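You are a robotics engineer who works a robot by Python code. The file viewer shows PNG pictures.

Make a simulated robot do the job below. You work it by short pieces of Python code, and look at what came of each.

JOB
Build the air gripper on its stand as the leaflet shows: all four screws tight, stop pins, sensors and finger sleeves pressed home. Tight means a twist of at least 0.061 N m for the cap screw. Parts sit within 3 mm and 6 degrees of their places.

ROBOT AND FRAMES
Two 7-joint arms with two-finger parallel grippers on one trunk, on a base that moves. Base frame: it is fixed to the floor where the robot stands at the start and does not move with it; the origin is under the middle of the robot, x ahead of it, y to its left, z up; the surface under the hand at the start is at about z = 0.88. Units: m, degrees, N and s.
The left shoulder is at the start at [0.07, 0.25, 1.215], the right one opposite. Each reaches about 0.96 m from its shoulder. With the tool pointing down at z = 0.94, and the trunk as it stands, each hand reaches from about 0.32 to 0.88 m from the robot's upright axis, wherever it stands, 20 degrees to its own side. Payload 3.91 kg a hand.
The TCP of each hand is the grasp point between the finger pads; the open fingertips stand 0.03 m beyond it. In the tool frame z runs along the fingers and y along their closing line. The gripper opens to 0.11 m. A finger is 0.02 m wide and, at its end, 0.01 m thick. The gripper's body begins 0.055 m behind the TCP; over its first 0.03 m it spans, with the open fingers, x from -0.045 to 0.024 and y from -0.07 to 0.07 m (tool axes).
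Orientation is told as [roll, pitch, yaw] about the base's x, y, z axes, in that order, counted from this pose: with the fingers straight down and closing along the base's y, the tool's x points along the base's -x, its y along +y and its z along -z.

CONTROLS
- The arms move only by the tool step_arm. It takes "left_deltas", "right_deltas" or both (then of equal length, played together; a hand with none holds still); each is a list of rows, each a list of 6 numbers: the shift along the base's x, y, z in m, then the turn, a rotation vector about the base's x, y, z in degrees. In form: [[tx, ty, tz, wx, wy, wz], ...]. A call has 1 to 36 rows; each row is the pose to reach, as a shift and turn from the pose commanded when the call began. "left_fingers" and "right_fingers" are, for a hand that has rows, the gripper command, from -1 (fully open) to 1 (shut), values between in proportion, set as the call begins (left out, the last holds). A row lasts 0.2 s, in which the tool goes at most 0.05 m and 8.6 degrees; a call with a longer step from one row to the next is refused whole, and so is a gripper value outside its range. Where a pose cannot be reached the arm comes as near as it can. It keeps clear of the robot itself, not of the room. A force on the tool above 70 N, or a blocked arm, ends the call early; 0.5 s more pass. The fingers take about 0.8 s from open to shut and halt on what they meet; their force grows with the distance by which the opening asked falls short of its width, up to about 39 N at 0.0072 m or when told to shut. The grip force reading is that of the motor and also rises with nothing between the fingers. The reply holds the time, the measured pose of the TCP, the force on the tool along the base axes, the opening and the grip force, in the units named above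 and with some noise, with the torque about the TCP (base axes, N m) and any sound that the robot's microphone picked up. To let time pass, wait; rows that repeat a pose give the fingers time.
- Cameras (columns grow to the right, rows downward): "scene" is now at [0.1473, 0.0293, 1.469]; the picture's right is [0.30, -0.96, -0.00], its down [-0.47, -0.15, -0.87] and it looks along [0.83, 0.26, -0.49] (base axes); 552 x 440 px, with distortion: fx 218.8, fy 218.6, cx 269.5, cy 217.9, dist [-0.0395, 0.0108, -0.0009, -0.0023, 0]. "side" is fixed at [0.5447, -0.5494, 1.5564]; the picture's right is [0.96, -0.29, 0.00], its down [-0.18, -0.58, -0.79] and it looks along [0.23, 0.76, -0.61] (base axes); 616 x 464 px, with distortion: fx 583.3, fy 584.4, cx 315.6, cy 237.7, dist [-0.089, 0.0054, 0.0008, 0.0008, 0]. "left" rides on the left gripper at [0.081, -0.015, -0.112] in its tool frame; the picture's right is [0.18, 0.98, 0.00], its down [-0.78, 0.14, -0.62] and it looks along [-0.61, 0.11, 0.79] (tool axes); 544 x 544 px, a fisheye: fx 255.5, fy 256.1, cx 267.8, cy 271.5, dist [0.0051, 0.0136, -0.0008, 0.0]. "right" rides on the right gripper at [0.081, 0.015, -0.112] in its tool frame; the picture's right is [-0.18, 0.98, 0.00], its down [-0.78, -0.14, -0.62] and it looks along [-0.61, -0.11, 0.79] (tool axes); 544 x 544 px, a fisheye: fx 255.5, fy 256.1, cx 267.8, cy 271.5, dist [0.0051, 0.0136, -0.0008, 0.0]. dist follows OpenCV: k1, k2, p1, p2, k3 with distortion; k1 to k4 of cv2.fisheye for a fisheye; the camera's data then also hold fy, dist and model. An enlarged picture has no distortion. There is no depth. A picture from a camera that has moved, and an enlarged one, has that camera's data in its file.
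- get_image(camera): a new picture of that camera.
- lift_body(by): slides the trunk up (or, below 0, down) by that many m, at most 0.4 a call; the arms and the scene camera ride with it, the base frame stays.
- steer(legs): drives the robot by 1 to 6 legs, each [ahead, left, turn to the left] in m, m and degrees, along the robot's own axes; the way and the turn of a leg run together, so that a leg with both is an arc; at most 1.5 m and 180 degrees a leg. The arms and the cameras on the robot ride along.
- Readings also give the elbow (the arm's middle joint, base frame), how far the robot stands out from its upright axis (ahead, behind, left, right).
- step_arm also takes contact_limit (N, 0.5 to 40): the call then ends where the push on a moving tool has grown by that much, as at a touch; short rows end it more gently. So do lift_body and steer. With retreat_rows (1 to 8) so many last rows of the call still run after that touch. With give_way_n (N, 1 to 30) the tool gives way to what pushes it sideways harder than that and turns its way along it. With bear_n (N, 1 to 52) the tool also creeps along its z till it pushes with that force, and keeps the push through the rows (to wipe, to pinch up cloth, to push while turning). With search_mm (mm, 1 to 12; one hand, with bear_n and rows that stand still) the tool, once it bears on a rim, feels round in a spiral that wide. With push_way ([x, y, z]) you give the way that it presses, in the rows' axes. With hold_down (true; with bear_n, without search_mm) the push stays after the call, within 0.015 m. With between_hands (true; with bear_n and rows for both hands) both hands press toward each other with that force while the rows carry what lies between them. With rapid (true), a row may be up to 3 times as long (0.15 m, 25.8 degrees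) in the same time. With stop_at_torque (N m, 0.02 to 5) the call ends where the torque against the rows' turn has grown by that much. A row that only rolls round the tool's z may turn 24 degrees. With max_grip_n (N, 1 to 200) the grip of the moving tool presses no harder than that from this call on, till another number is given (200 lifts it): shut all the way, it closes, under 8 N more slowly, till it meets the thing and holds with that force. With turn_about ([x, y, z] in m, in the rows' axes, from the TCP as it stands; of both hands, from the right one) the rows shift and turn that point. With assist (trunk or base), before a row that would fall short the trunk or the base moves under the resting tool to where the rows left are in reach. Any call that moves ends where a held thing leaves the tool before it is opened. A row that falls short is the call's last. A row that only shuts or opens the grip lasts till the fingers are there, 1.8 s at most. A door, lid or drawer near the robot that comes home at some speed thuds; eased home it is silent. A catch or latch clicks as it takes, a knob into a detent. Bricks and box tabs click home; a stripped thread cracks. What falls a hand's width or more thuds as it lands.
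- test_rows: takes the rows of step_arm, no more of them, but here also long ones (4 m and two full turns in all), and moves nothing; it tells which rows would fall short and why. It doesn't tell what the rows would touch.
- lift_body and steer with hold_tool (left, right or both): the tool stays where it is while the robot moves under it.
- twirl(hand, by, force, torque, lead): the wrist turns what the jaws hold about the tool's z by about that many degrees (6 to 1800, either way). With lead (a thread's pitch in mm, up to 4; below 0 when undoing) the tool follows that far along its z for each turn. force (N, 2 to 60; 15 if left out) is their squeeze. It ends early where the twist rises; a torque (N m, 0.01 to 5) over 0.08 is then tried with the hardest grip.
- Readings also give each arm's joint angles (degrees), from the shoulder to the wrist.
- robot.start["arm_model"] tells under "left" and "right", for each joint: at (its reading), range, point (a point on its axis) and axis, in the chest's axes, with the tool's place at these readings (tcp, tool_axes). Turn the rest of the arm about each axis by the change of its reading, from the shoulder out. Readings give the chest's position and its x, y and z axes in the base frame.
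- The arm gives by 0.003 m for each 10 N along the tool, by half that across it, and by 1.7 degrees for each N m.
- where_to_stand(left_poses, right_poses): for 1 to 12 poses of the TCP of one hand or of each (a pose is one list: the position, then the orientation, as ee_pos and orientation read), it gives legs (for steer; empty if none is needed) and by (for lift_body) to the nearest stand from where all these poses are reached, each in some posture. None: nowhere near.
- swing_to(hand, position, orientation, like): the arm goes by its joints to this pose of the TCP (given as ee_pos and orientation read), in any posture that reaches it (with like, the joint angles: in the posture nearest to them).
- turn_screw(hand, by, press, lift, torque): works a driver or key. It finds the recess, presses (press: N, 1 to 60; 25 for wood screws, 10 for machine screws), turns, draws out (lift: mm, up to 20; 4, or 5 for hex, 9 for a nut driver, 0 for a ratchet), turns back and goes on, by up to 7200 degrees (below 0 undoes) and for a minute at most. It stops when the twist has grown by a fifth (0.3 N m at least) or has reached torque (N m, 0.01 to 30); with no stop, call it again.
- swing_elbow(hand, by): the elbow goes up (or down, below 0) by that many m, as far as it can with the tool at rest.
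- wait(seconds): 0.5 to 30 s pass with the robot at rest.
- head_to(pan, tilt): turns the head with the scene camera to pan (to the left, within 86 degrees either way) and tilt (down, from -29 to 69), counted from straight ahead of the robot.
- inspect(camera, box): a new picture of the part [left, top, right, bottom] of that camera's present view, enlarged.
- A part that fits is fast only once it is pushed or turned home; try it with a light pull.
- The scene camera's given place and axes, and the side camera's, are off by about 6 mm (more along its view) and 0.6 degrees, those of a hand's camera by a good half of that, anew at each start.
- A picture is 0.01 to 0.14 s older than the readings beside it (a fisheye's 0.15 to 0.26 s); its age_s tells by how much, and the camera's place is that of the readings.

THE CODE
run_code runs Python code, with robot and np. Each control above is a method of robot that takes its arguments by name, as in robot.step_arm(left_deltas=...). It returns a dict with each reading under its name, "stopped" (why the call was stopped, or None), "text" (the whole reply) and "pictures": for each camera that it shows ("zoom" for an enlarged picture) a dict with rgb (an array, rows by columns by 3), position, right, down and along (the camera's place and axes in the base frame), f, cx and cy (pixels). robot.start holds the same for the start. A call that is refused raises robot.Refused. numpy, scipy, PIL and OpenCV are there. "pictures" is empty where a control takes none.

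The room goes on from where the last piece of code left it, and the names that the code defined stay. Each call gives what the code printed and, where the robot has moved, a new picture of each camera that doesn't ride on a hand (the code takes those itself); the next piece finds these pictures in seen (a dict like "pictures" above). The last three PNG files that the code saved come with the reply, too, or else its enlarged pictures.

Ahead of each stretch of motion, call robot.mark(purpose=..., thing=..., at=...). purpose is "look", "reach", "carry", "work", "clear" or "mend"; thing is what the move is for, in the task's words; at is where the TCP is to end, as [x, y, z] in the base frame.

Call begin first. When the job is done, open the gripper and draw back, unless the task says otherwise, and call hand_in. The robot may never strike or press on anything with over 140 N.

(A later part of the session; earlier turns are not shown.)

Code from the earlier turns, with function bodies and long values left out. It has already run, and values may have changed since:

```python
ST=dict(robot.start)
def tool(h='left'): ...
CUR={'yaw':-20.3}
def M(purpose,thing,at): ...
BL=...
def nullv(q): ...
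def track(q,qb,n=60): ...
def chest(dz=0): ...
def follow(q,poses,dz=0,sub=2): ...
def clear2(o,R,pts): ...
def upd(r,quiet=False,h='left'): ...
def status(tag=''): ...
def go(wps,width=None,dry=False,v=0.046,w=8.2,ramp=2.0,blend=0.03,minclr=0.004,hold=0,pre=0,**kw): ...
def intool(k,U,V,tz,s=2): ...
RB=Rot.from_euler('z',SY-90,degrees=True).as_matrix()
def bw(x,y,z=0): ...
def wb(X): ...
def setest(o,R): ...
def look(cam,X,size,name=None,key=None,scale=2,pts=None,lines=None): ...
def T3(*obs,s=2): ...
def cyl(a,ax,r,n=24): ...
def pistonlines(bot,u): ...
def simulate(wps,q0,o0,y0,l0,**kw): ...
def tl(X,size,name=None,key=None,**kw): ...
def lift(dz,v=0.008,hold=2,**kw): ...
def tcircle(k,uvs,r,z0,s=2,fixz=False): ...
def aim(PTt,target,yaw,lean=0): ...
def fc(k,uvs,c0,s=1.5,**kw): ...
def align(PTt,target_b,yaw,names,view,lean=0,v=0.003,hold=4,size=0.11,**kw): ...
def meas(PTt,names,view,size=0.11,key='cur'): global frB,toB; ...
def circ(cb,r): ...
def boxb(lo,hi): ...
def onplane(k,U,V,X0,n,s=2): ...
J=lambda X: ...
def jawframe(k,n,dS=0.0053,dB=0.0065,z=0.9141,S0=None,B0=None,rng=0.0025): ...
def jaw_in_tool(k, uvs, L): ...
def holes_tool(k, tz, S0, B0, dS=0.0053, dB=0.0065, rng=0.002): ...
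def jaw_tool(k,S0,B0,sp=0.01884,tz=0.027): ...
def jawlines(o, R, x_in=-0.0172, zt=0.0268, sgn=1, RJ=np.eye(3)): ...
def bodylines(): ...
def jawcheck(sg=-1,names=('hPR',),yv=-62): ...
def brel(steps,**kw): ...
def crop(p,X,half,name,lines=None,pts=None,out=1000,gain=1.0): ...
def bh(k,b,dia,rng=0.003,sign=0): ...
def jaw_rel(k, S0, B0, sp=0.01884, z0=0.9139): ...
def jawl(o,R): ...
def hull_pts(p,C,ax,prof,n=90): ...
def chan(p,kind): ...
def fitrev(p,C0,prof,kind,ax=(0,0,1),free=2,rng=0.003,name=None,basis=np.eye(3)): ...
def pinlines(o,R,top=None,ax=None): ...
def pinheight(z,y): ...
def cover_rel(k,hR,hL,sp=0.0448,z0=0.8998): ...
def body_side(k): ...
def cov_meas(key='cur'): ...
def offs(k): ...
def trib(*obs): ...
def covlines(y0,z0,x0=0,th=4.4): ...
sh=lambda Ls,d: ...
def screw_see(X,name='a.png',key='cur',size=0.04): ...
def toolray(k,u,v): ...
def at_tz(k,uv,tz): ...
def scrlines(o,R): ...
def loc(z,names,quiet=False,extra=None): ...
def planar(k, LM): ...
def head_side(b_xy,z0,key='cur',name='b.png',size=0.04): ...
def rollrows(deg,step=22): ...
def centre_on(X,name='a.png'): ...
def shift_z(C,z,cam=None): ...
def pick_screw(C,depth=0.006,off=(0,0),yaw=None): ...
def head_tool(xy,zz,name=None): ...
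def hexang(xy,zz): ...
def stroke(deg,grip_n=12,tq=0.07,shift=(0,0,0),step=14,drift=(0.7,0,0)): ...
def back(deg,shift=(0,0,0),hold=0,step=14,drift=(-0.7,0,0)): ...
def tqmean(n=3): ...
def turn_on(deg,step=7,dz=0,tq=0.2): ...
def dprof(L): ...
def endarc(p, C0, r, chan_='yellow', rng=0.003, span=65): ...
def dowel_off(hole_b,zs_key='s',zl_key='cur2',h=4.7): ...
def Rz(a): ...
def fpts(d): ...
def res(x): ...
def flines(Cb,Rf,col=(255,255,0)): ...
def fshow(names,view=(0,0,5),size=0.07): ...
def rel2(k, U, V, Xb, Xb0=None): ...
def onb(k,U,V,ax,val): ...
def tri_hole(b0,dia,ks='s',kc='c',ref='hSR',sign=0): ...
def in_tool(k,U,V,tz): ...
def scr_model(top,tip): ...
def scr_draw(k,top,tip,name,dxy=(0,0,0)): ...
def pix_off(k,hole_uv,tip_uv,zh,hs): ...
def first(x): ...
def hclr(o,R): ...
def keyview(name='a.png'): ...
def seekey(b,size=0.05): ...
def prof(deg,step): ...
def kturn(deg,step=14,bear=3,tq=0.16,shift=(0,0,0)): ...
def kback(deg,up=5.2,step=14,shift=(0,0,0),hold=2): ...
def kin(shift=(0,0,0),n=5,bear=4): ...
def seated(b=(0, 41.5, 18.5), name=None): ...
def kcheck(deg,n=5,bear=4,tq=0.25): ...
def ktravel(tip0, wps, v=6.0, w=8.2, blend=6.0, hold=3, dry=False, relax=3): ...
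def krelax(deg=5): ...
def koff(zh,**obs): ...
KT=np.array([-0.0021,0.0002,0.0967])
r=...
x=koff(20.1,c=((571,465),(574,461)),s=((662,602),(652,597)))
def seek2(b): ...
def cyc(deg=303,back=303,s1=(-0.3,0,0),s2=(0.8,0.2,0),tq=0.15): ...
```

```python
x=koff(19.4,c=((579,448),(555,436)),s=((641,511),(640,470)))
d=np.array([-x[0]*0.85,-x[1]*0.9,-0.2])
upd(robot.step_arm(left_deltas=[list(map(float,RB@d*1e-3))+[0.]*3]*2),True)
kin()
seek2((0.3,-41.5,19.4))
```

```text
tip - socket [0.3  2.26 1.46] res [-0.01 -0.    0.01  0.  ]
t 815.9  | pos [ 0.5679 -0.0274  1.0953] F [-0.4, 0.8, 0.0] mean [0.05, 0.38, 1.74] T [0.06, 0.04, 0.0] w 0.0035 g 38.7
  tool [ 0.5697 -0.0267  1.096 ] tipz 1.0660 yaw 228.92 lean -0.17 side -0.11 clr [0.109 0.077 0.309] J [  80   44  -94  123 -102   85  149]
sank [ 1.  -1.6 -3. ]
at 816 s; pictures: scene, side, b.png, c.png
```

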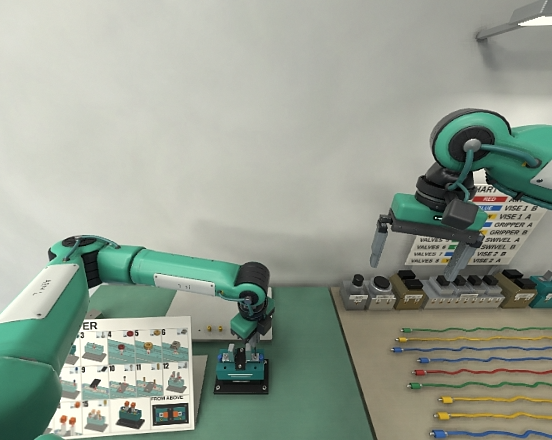

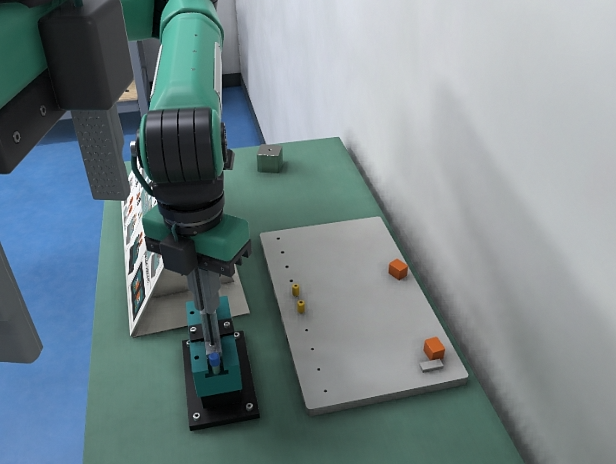

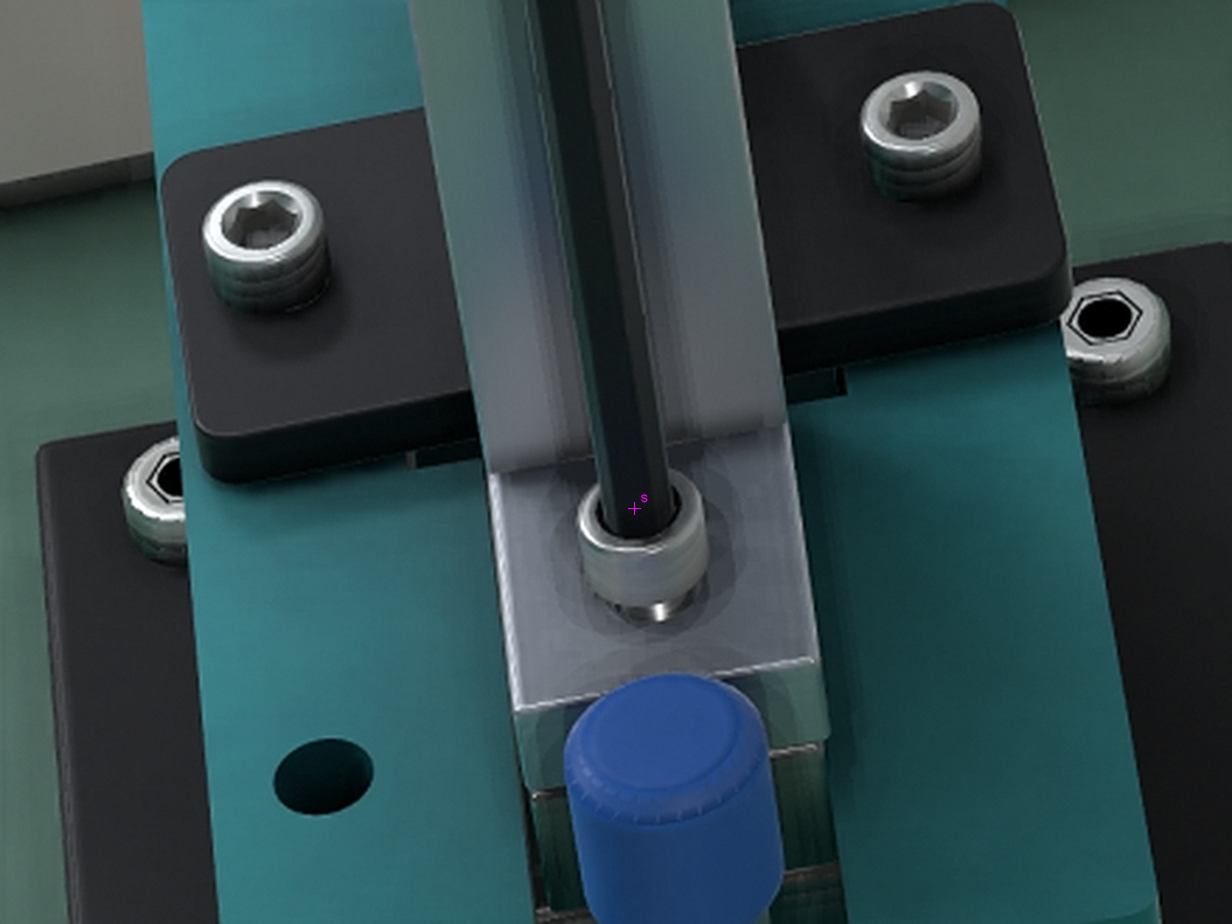

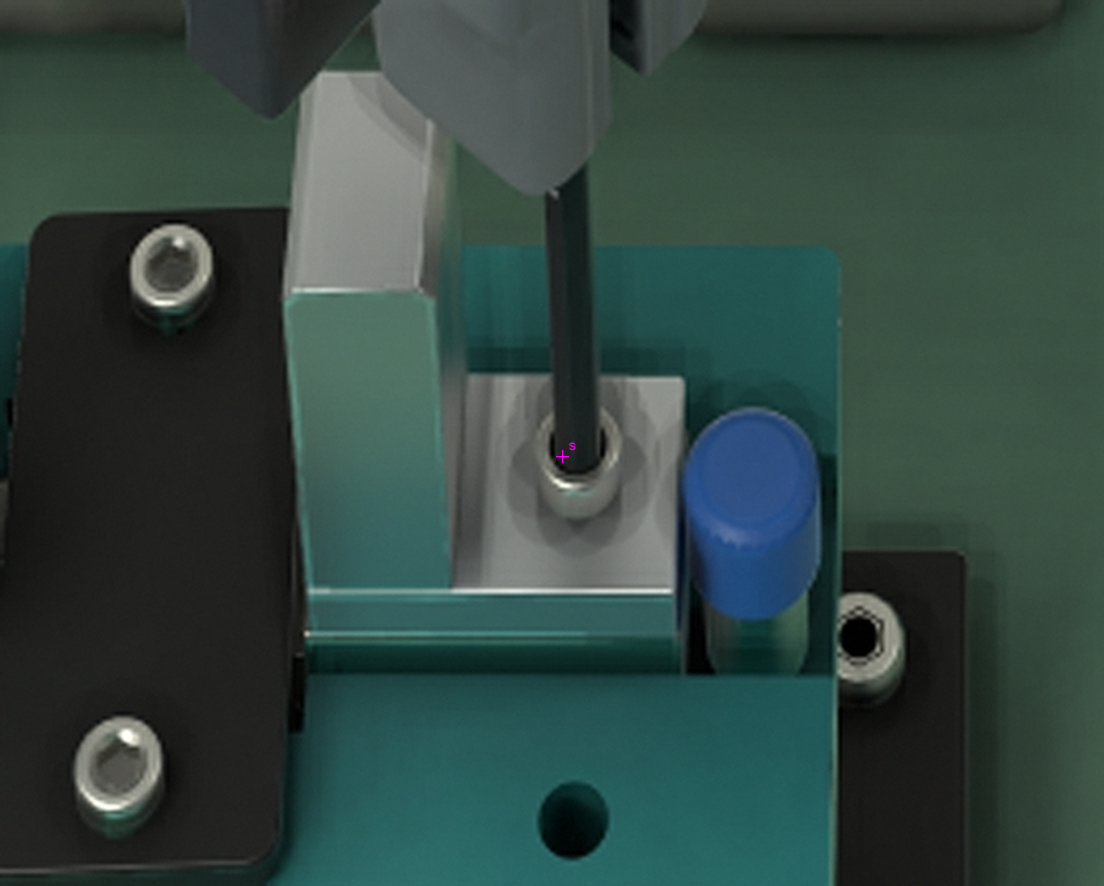

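```python
cyc(303,303,s1=(-0.3,0.4,0),s2=(0.6,-0.7,0))
seek2((0.3,-41.5,18.8))
```

```text
t 821.0  | pos [ 0.5649 -0.0249  1.0939] F [-0.1, 0.5, 3.3] mean None T [0.0, 0.03, -0.01] w 0.0035 g 39.1
  tool [ 0.5665 -0.026   1.0935] tipz 1.0635 yaw -74.63 lean -0.41 side 0.10 clr [0.122 0.093 0.318] J [  88   43 -104  123 -100   79 -153]
t 826.4  | pos [ 0.5686 -0.0262  1.0993] F [0.1, 0.1, 0.0] mean [0.28, 0.0, -0.02] T [0.01, 0.01, 0.0] w 0.0035 g 39.6
  tool [ 0.5689 -0.0272  1.0982] tipz 1.0682 yaw 228.62 lean 0.01 side -0.09 clr [0.09  0.078 0.309] J [  74   44  -86  123 -104   90  147]
at 826 s; pictures: scene, side, b.png, c.png
```

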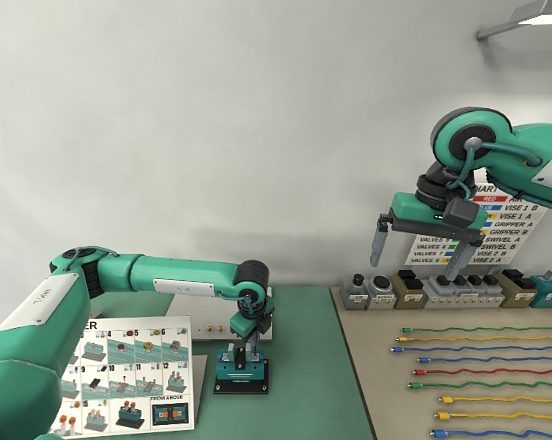

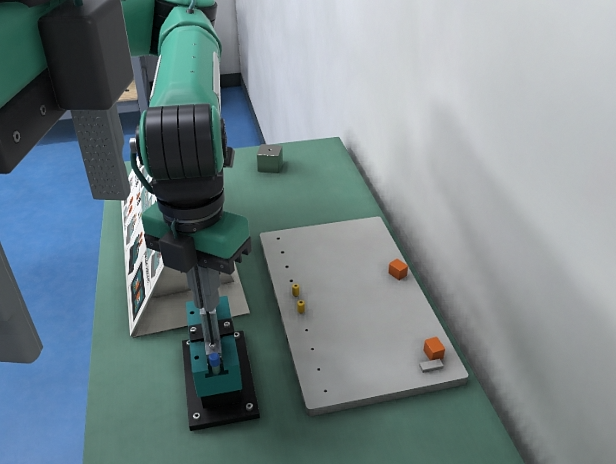

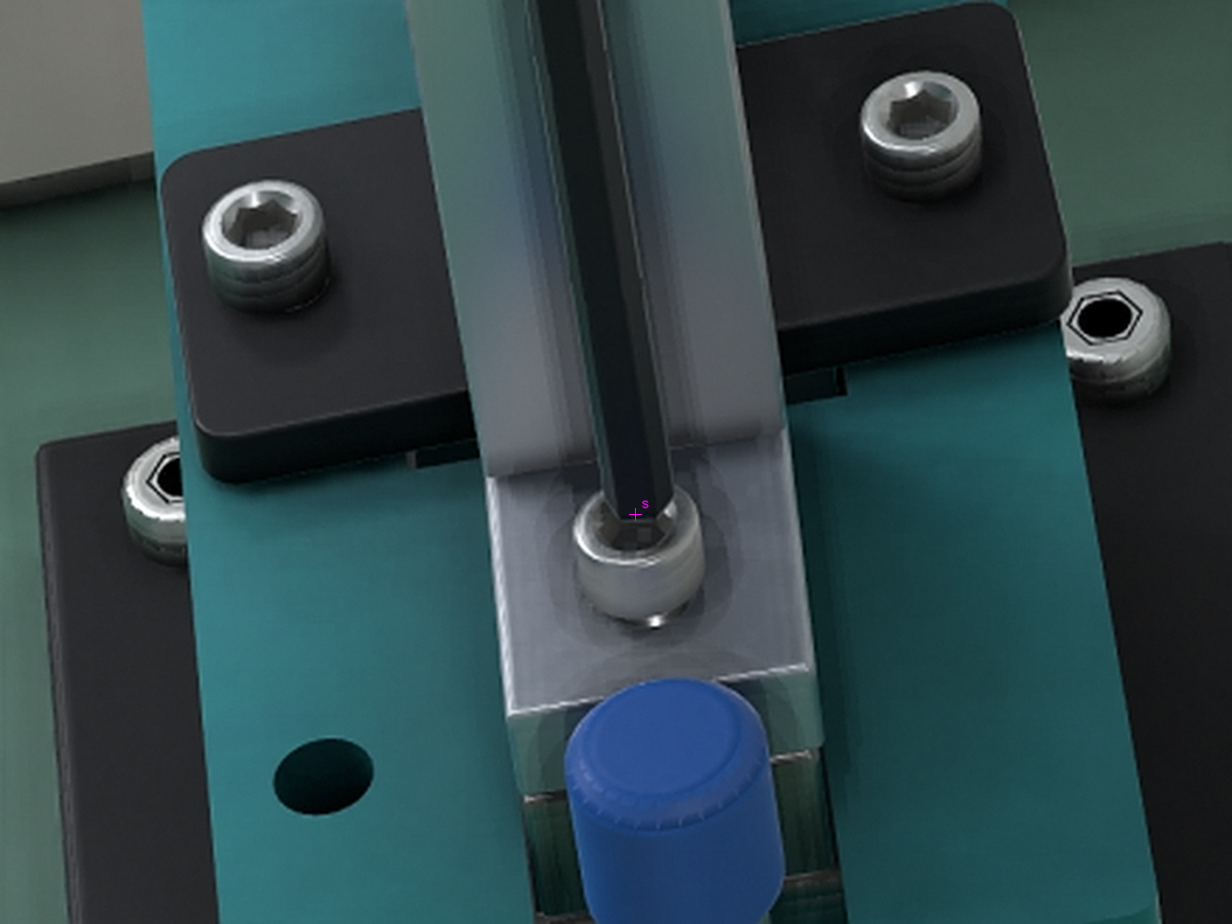

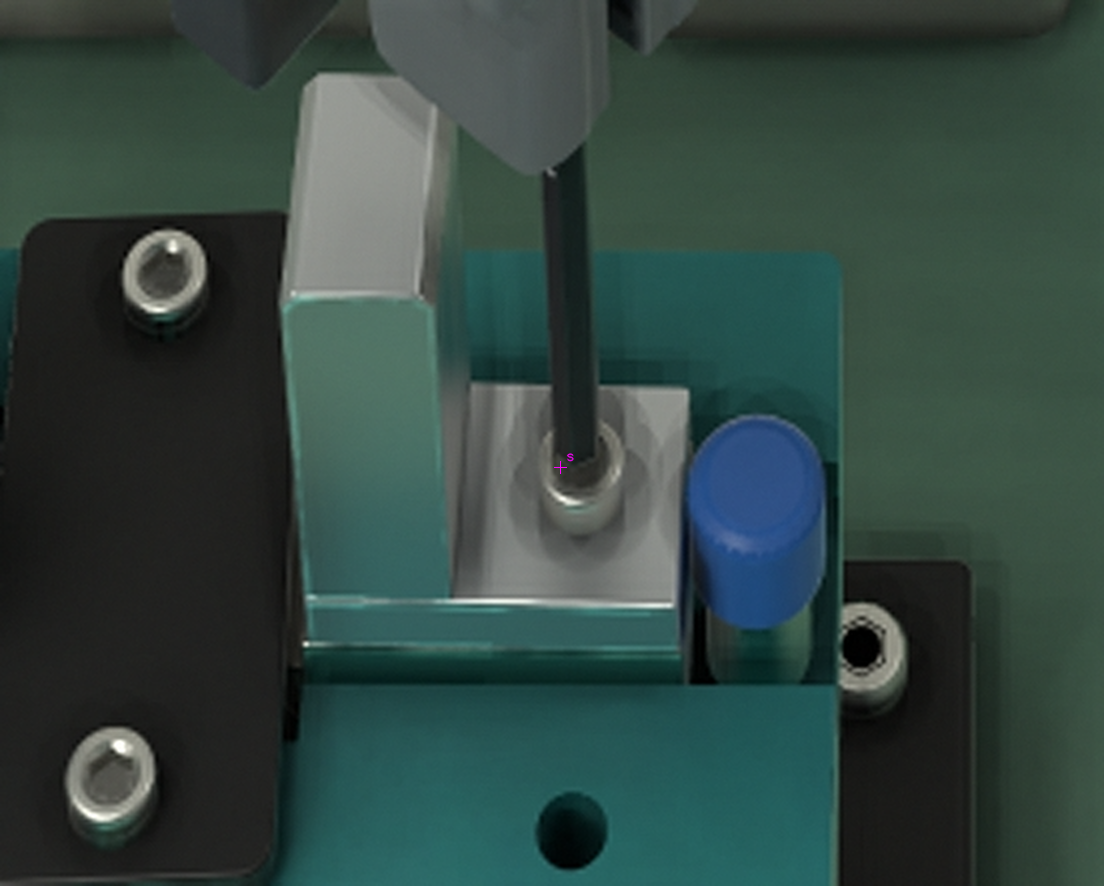

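```python
x=koff(18.8,c=((581,464),(577,446)),s=((637,525),(637,499)))
kin((-x[0]*0.6,-x[1]*0.5,-0.2))
seek2((0.3,-41.5,18.8))
```

```text
tip - socket [0.35 0.29 2.19] res [-0.1  -0.06  0.1   0.06]
t 828.1  | pos [ 0.5682 -0.027   1.0937] F [-0.2, 0.8, 5.1] mean [-0.2, 0.13, 1.12] T [0.08, 0.06, 0.0] w 0.0035 g 39.3
  tool [ 0.5691 -0.0271  1.093 ] tipz 1.0630 yaw 228.53 lean -0.06 side -0.11 clr [0.088 0.075 0.309] J [  73   44  -86  123 -104   90  147]
sank [-0.4 -0.8 -5.6]
at 828 s; pictures: scene, side, b.png, c.png
```

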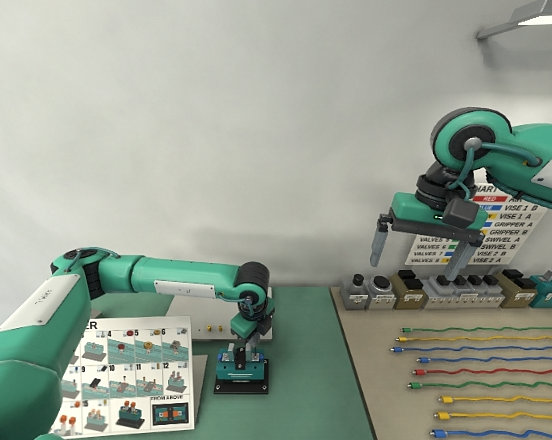

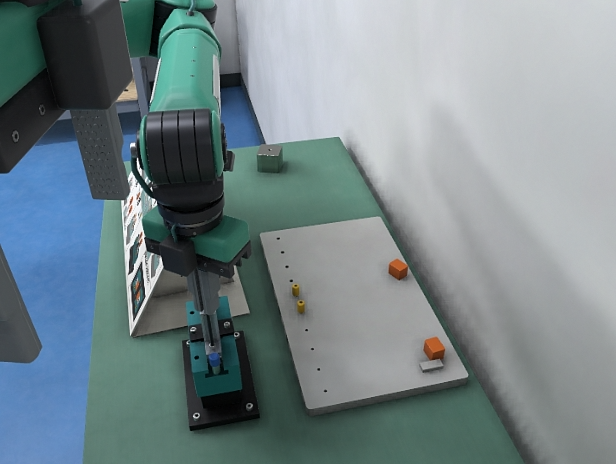

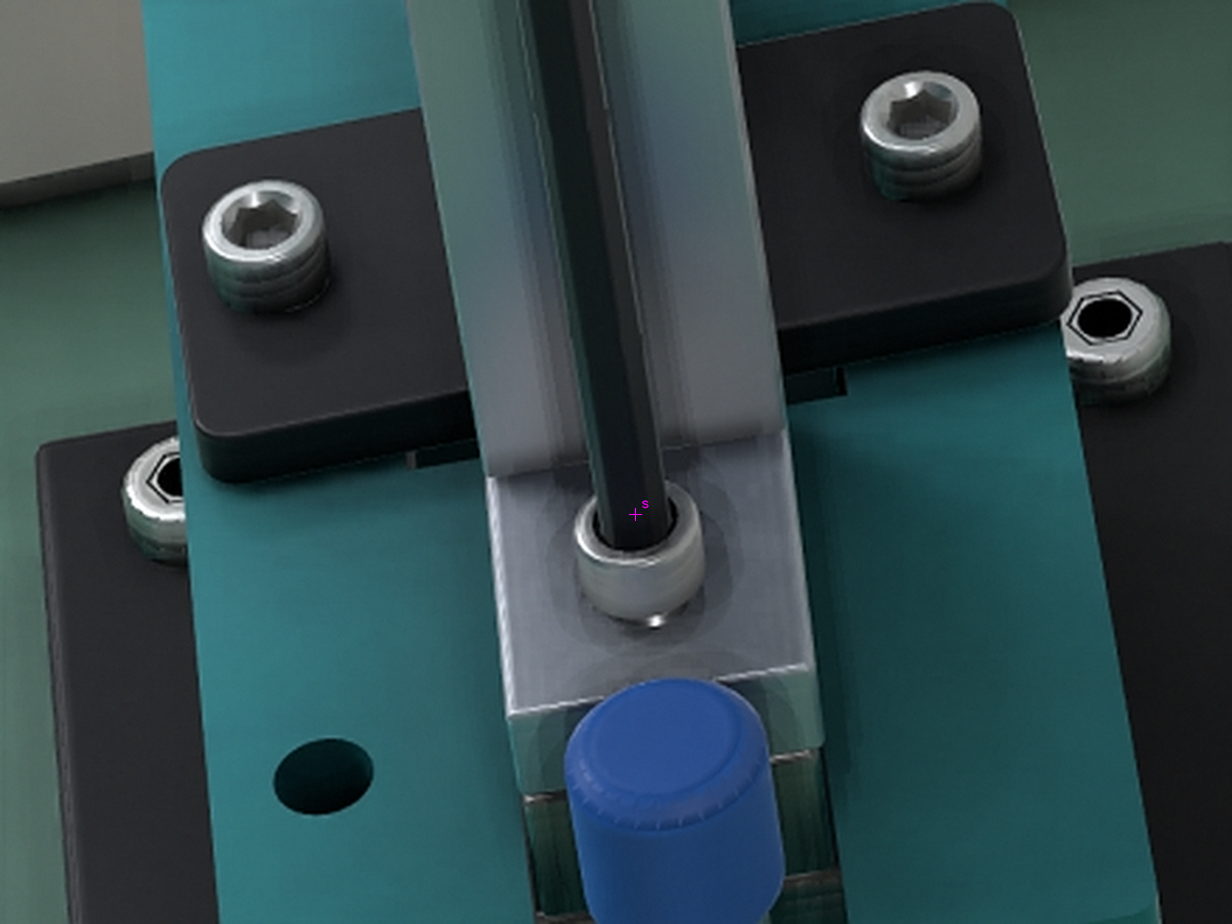

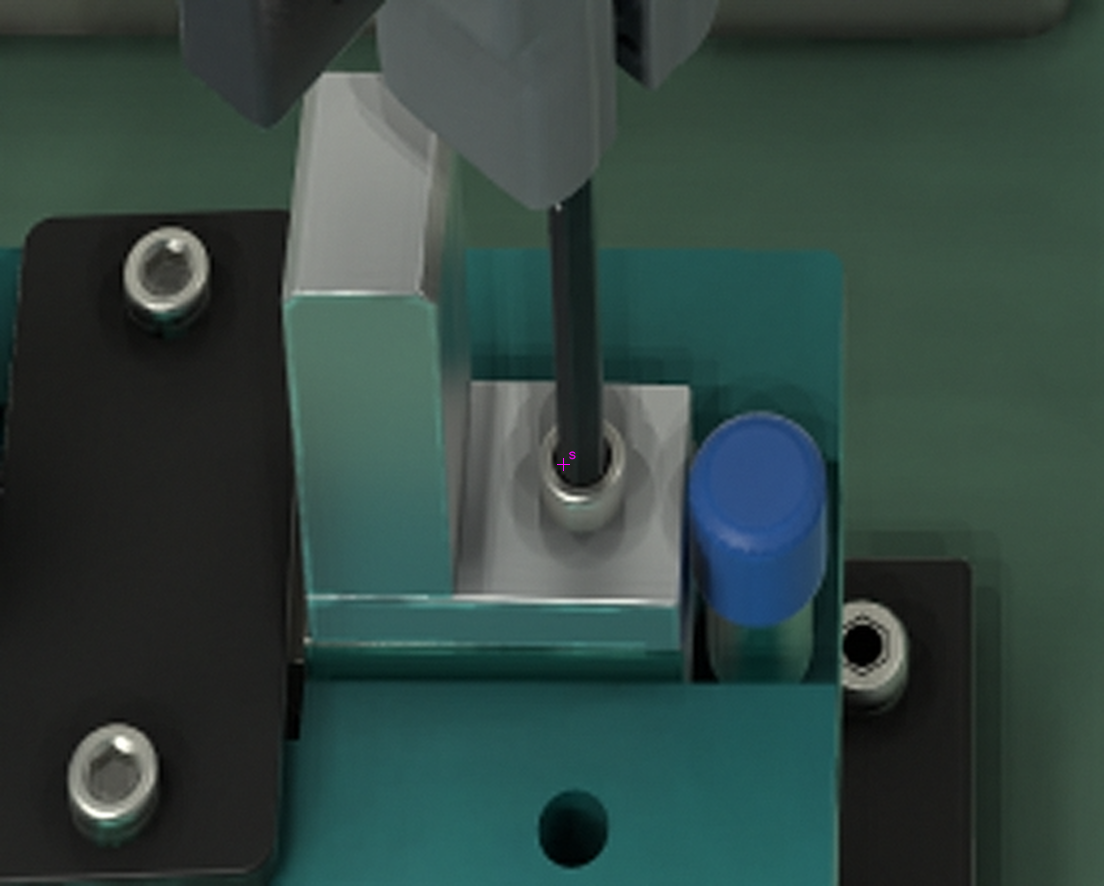

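```python
cyc(303,303,s1=(0.0,1.2,0),s2=(0.4,-0.9,0),tq=0.14)
seek2((0.3,-41.5,18.2))
```

```text
t 833.1  | pos [ 0.5657 -0.0254  1.0938] F [1.9, -0.9, 2.9] mean None T [-0.07, -0.02, -0.03] w 0.0035 g 38.9
  tool [ 0.5669 -0.026   1.0933] tipz 1.0633 yaw -74.49 lean 0.01 side -0.33 clr [0.115 0.091 0.317] J [  84   44  -99  123 -101   81 -154]
t 838.7  | pos [ 0.5687 -0.0262  1.0981] F [0.5, 0.9, -0.2] mean [-0.02, 0.33, -0.26] T [0.0, 0.0, 0.02] w 0.0035 g 39.4
  tool [ 0.5696 -0.0281  1.0982] tipz 1.0682 yaw 228.92 lean 0.06 side -0.02 clr [0.063 0.079 0.309] J [  68   44  -80  123 -106   94  146]
at 839 s; pictures: scene, side, b.png, c.png
```

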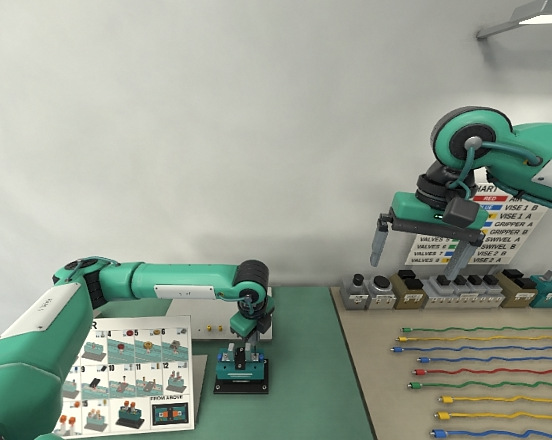

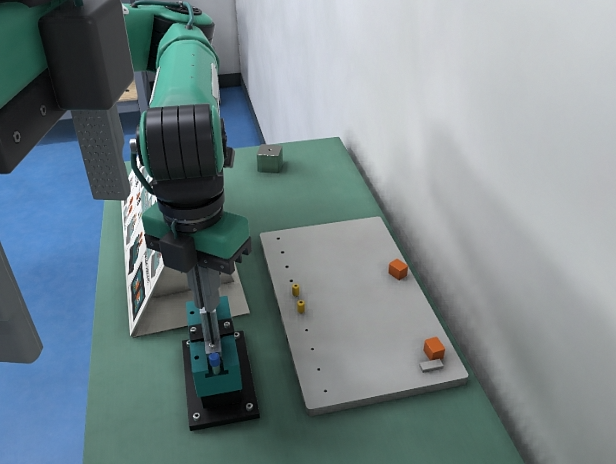

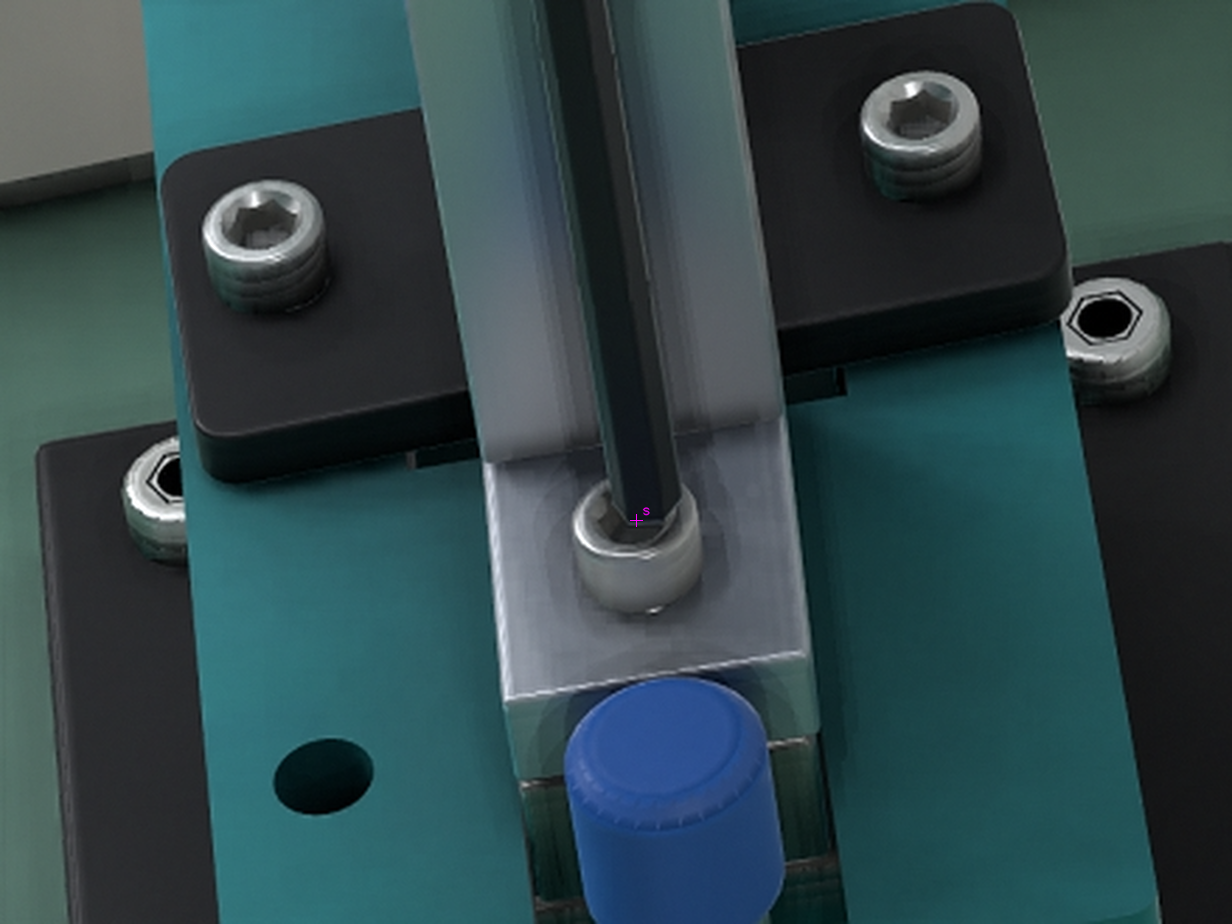

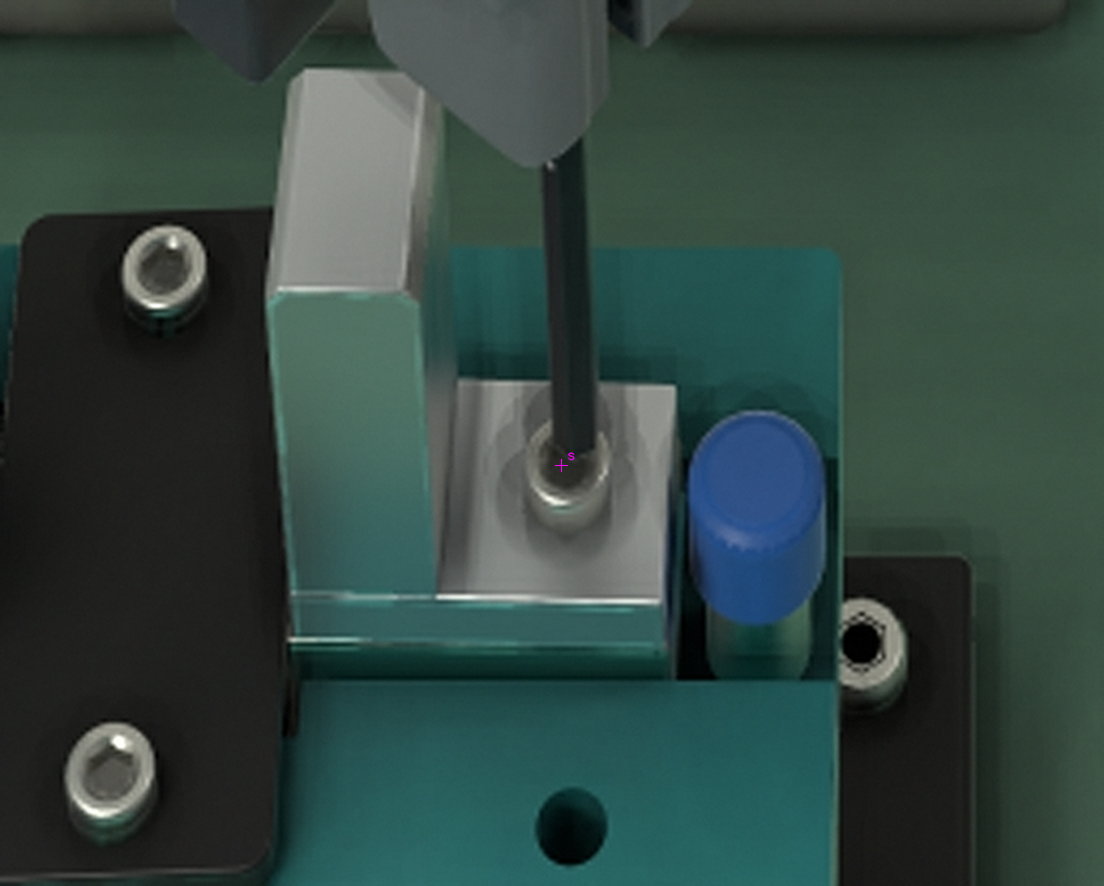

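```python
x=koff(18.2,c=((567,464),(575,439)),s=((635,520),(645,501)))
kin((-x[0]*0.8,-x[1]*0.8,-0.2))
seek2((0.3,-41.5,18.2))
```

```text
tip - socket [ 0.88 -0.78  2.48] res [-0.04 -0.03  0.04  0.03]
t 840.5  | pos [ 0.5671 -0.0262  1.0942] F [0.0, 0.4, 2.5] mean [-0.31, 0.18, 0.82] T [0.04, 0.03, 0.0] w 0.0035 g 39.6
  tool [ 0.569  -0.026   1.0913] tipz 1.0613 yaw 228.81 lean 0.01 side -0.05 clr [0.059 0.073 0.309] J [  68   44  -80  123 -106   94  146]
sank [-1.6  0.  -3.9]
at 841 s; pictures: scene, side, b.png, c.png
```

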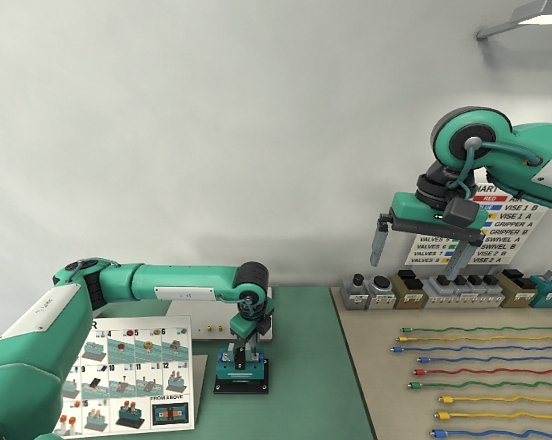

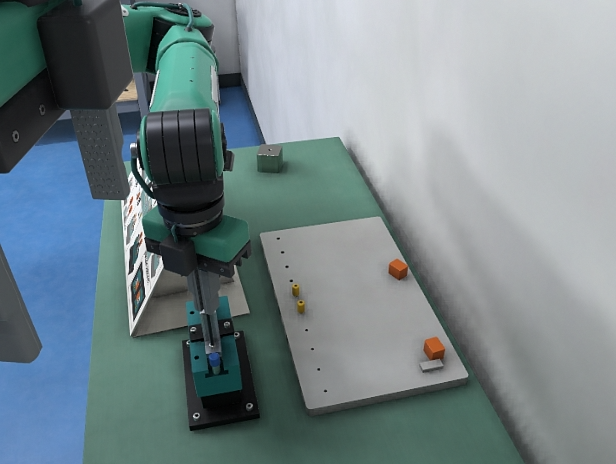

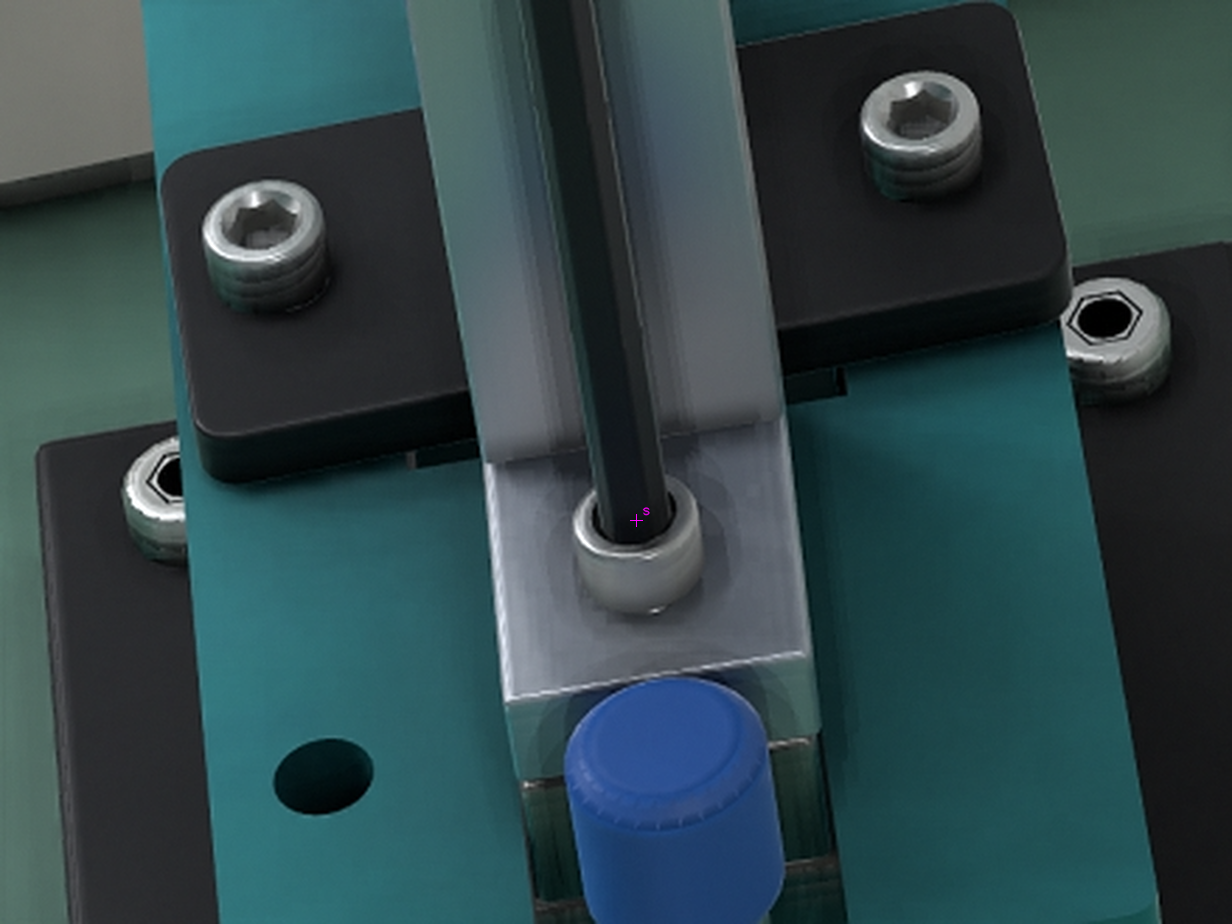

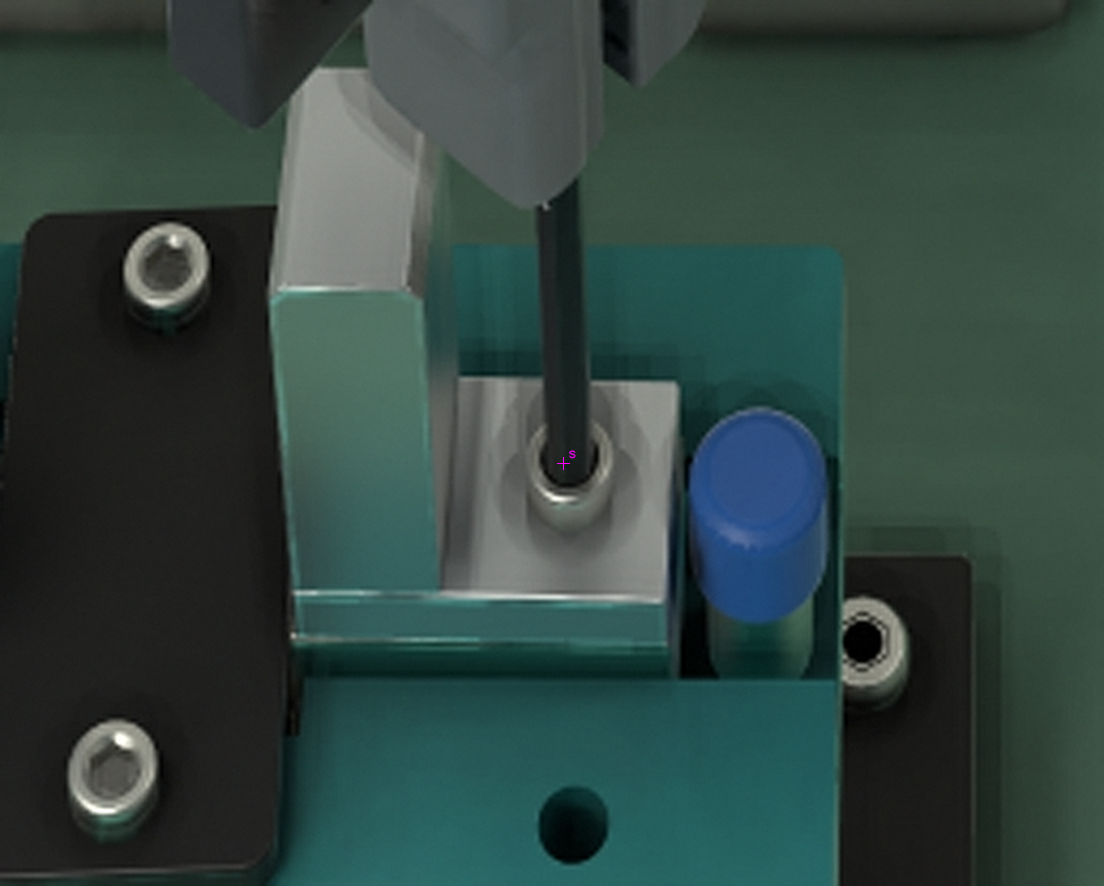

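```python
r=kturn(312,step=9.2,shift=(0.2,0.2,0),tq=0.12,bear=4)
seek2((0.3,-41.5,17.6))
```

```text
t 848.8 STOP stopped in row 35 (left hand): the torque grew by the amount asked; the commanded pose is now the measured one | pos [ 0.5667 -0.026   1.0937] F [-0.9, 0.2, -0.6] mean None T [0.02, 0.0, 0.04] w 0.0035 g 38.9
  tool [ 0.5676 -0.0258  1.0921] tipz 1.0621 yaw -77.17 lean -0.62 side -0.16 clr [0.109 0.088 0.317] J [  82   44  -96  123 -101   84 -157]
at 849 s; pictures: scene, side, b.png, c.png
```

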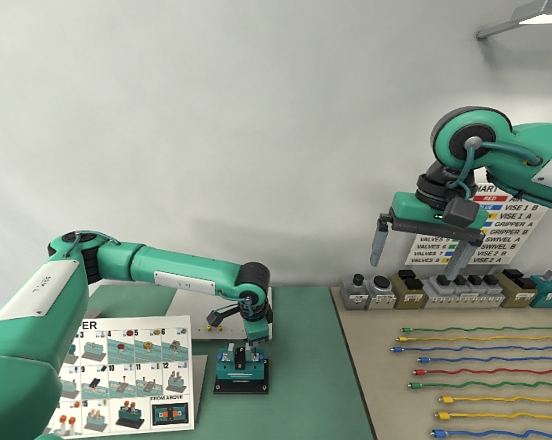

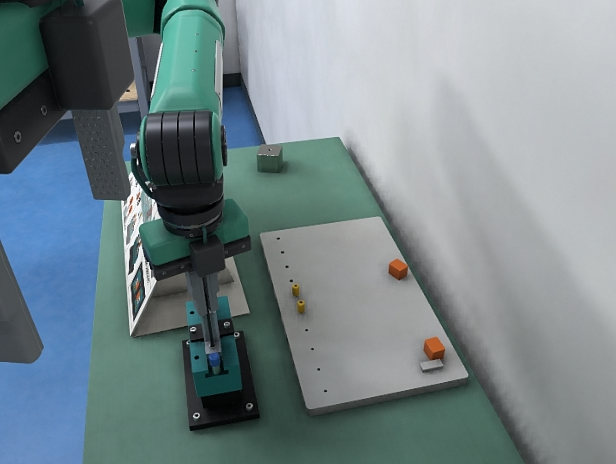

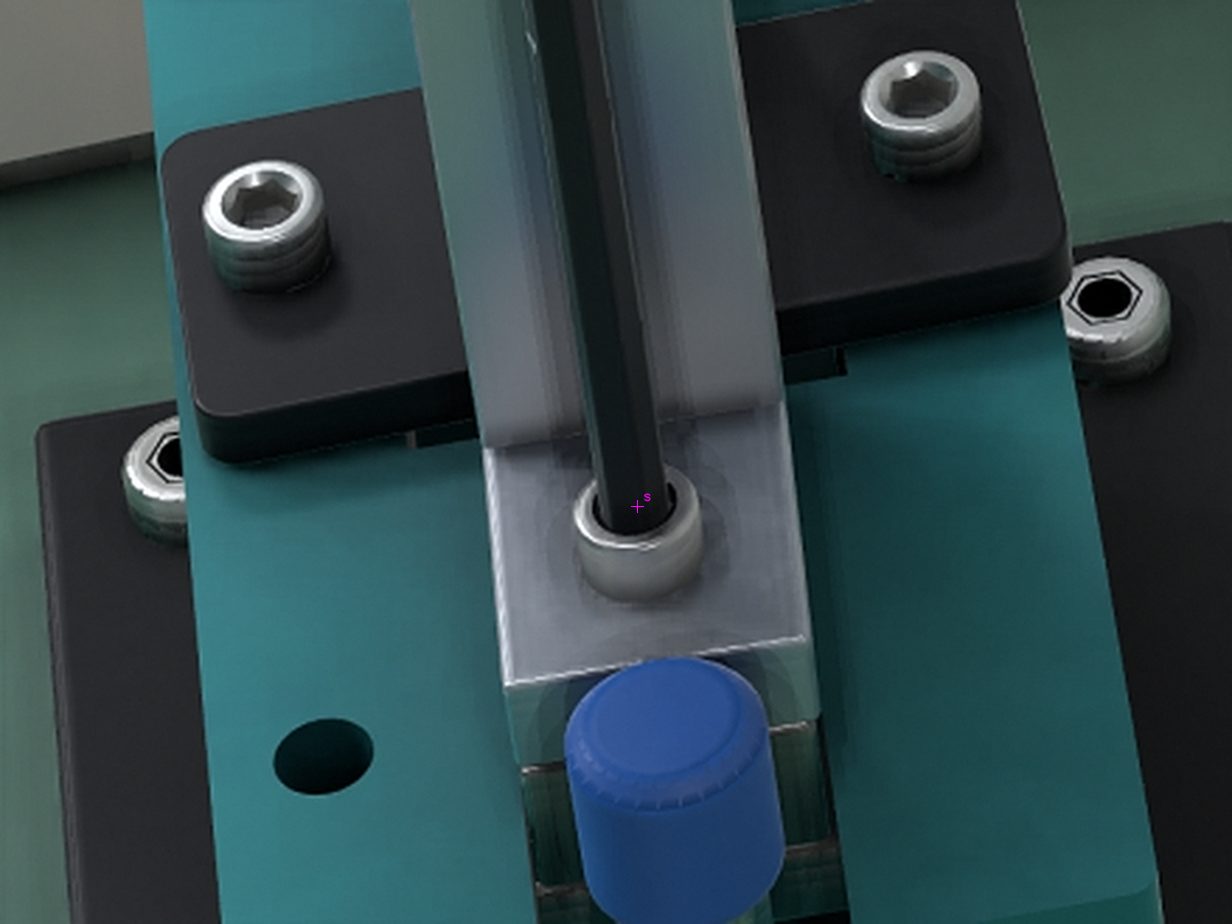

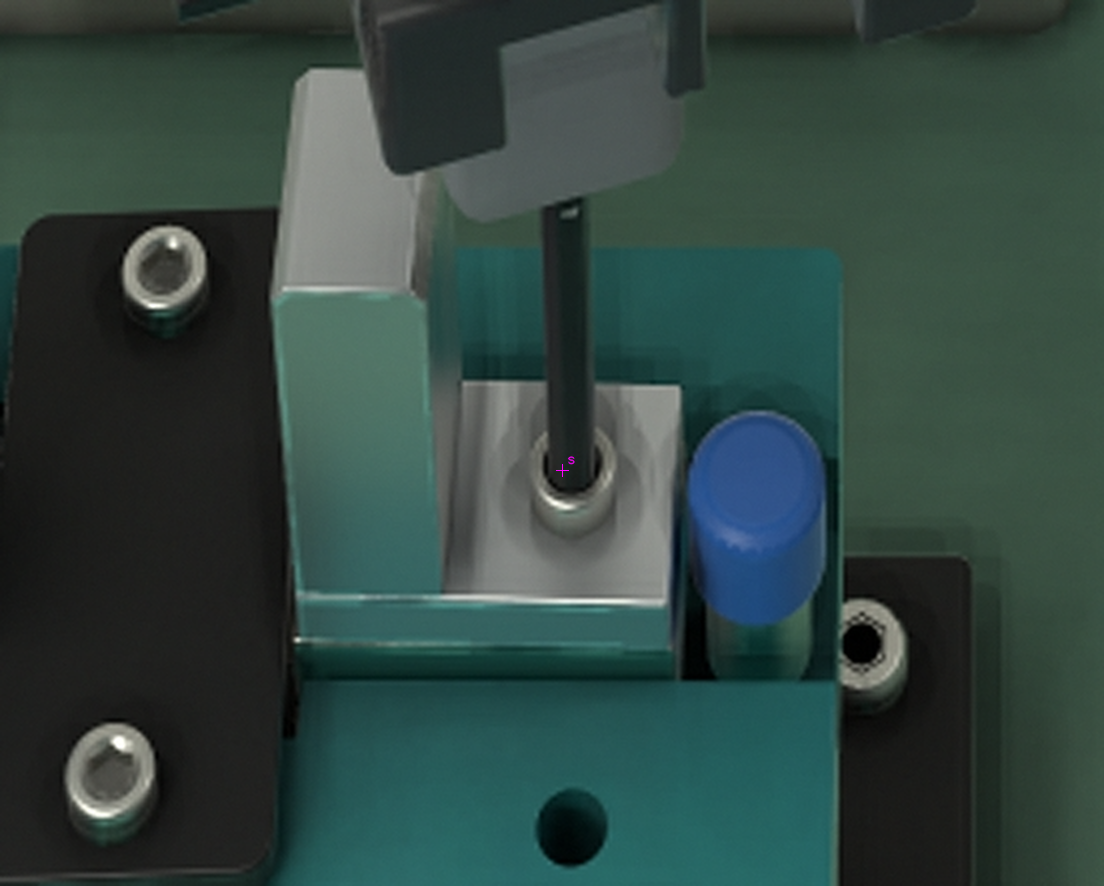

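```python
print(CUR['yaw'])
r=kcheck(7,4)
```

```text
-77.1664027880521
t 850.2  | pos [ 0.5666 -0.0261  1.0937] F [-1.2, 0.4, 4.8] mean None T [0.01, -0.02, 0.12] w 0.0035 g 39.4
  tool [ 0.5676 -0.0261  1.0918] tipz 1.0619 yaw -83.39 lean -0.60 side -0.16 clr [0.109 0.08  0.318] J [  82   44  -96  123 -101   84 -163]
at 850 s; pictures: scene, side
```

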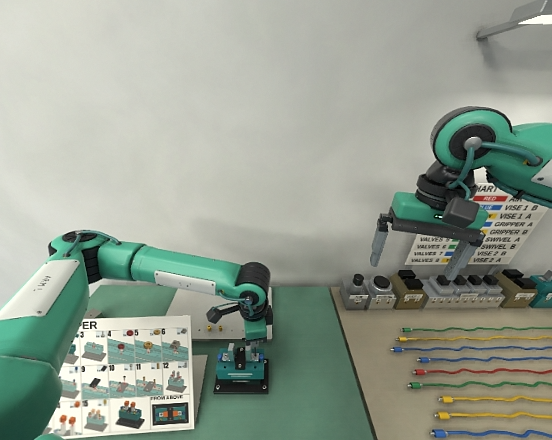

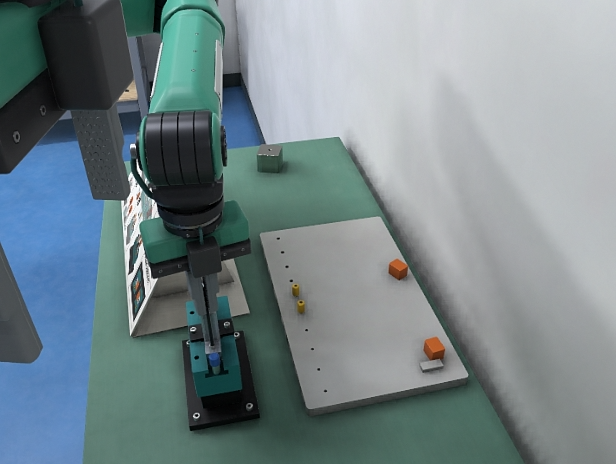

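```python
BL['sR']=np.array([-0.1,-41.3,17.6])*1e-3
M('carry','hex key',aim(KT,bw(22.7,0.1,13.3),74.1))
krelax(5)
ktravel((-0.1,-41.3,15.0),[(-0.1,-41.3,23,-77),(21,-38,24,-10),(22.7,-4,19,68),(22.7,-0.3,13.6,74.1)],blend=[1.5,10,3])
seekey((22.7,0.1,9.8),0.035)
```

```text
t 850.8  | pos [ 0.5667 -0.0263  1.0937] F [-1.1, 0.1, 2.6] mean None T [0.06, 0.08, -0.02] w 0.0035 g 39.0
rows 22
t 855.8  | pos [0.5912 0.0118 1.0907] F [-0.7, 0.0, 1.1] mean [0.18, -0.17, -0.17] T [-0.01, -0.04, -0.02] w 0.0035 g 39.2
  tool [0.5919 0.0104 1.0901] tipz 1.0601 yaw 73.63 lean -0.46 side 0.02 clr [0.094 0.075 0.295] J [  74   51  -87  123 -104   87  -14]
tip [22.94 -2.04 13.98]
at 856 s; pictures: scene, side, a.png, b.png, c.png
```

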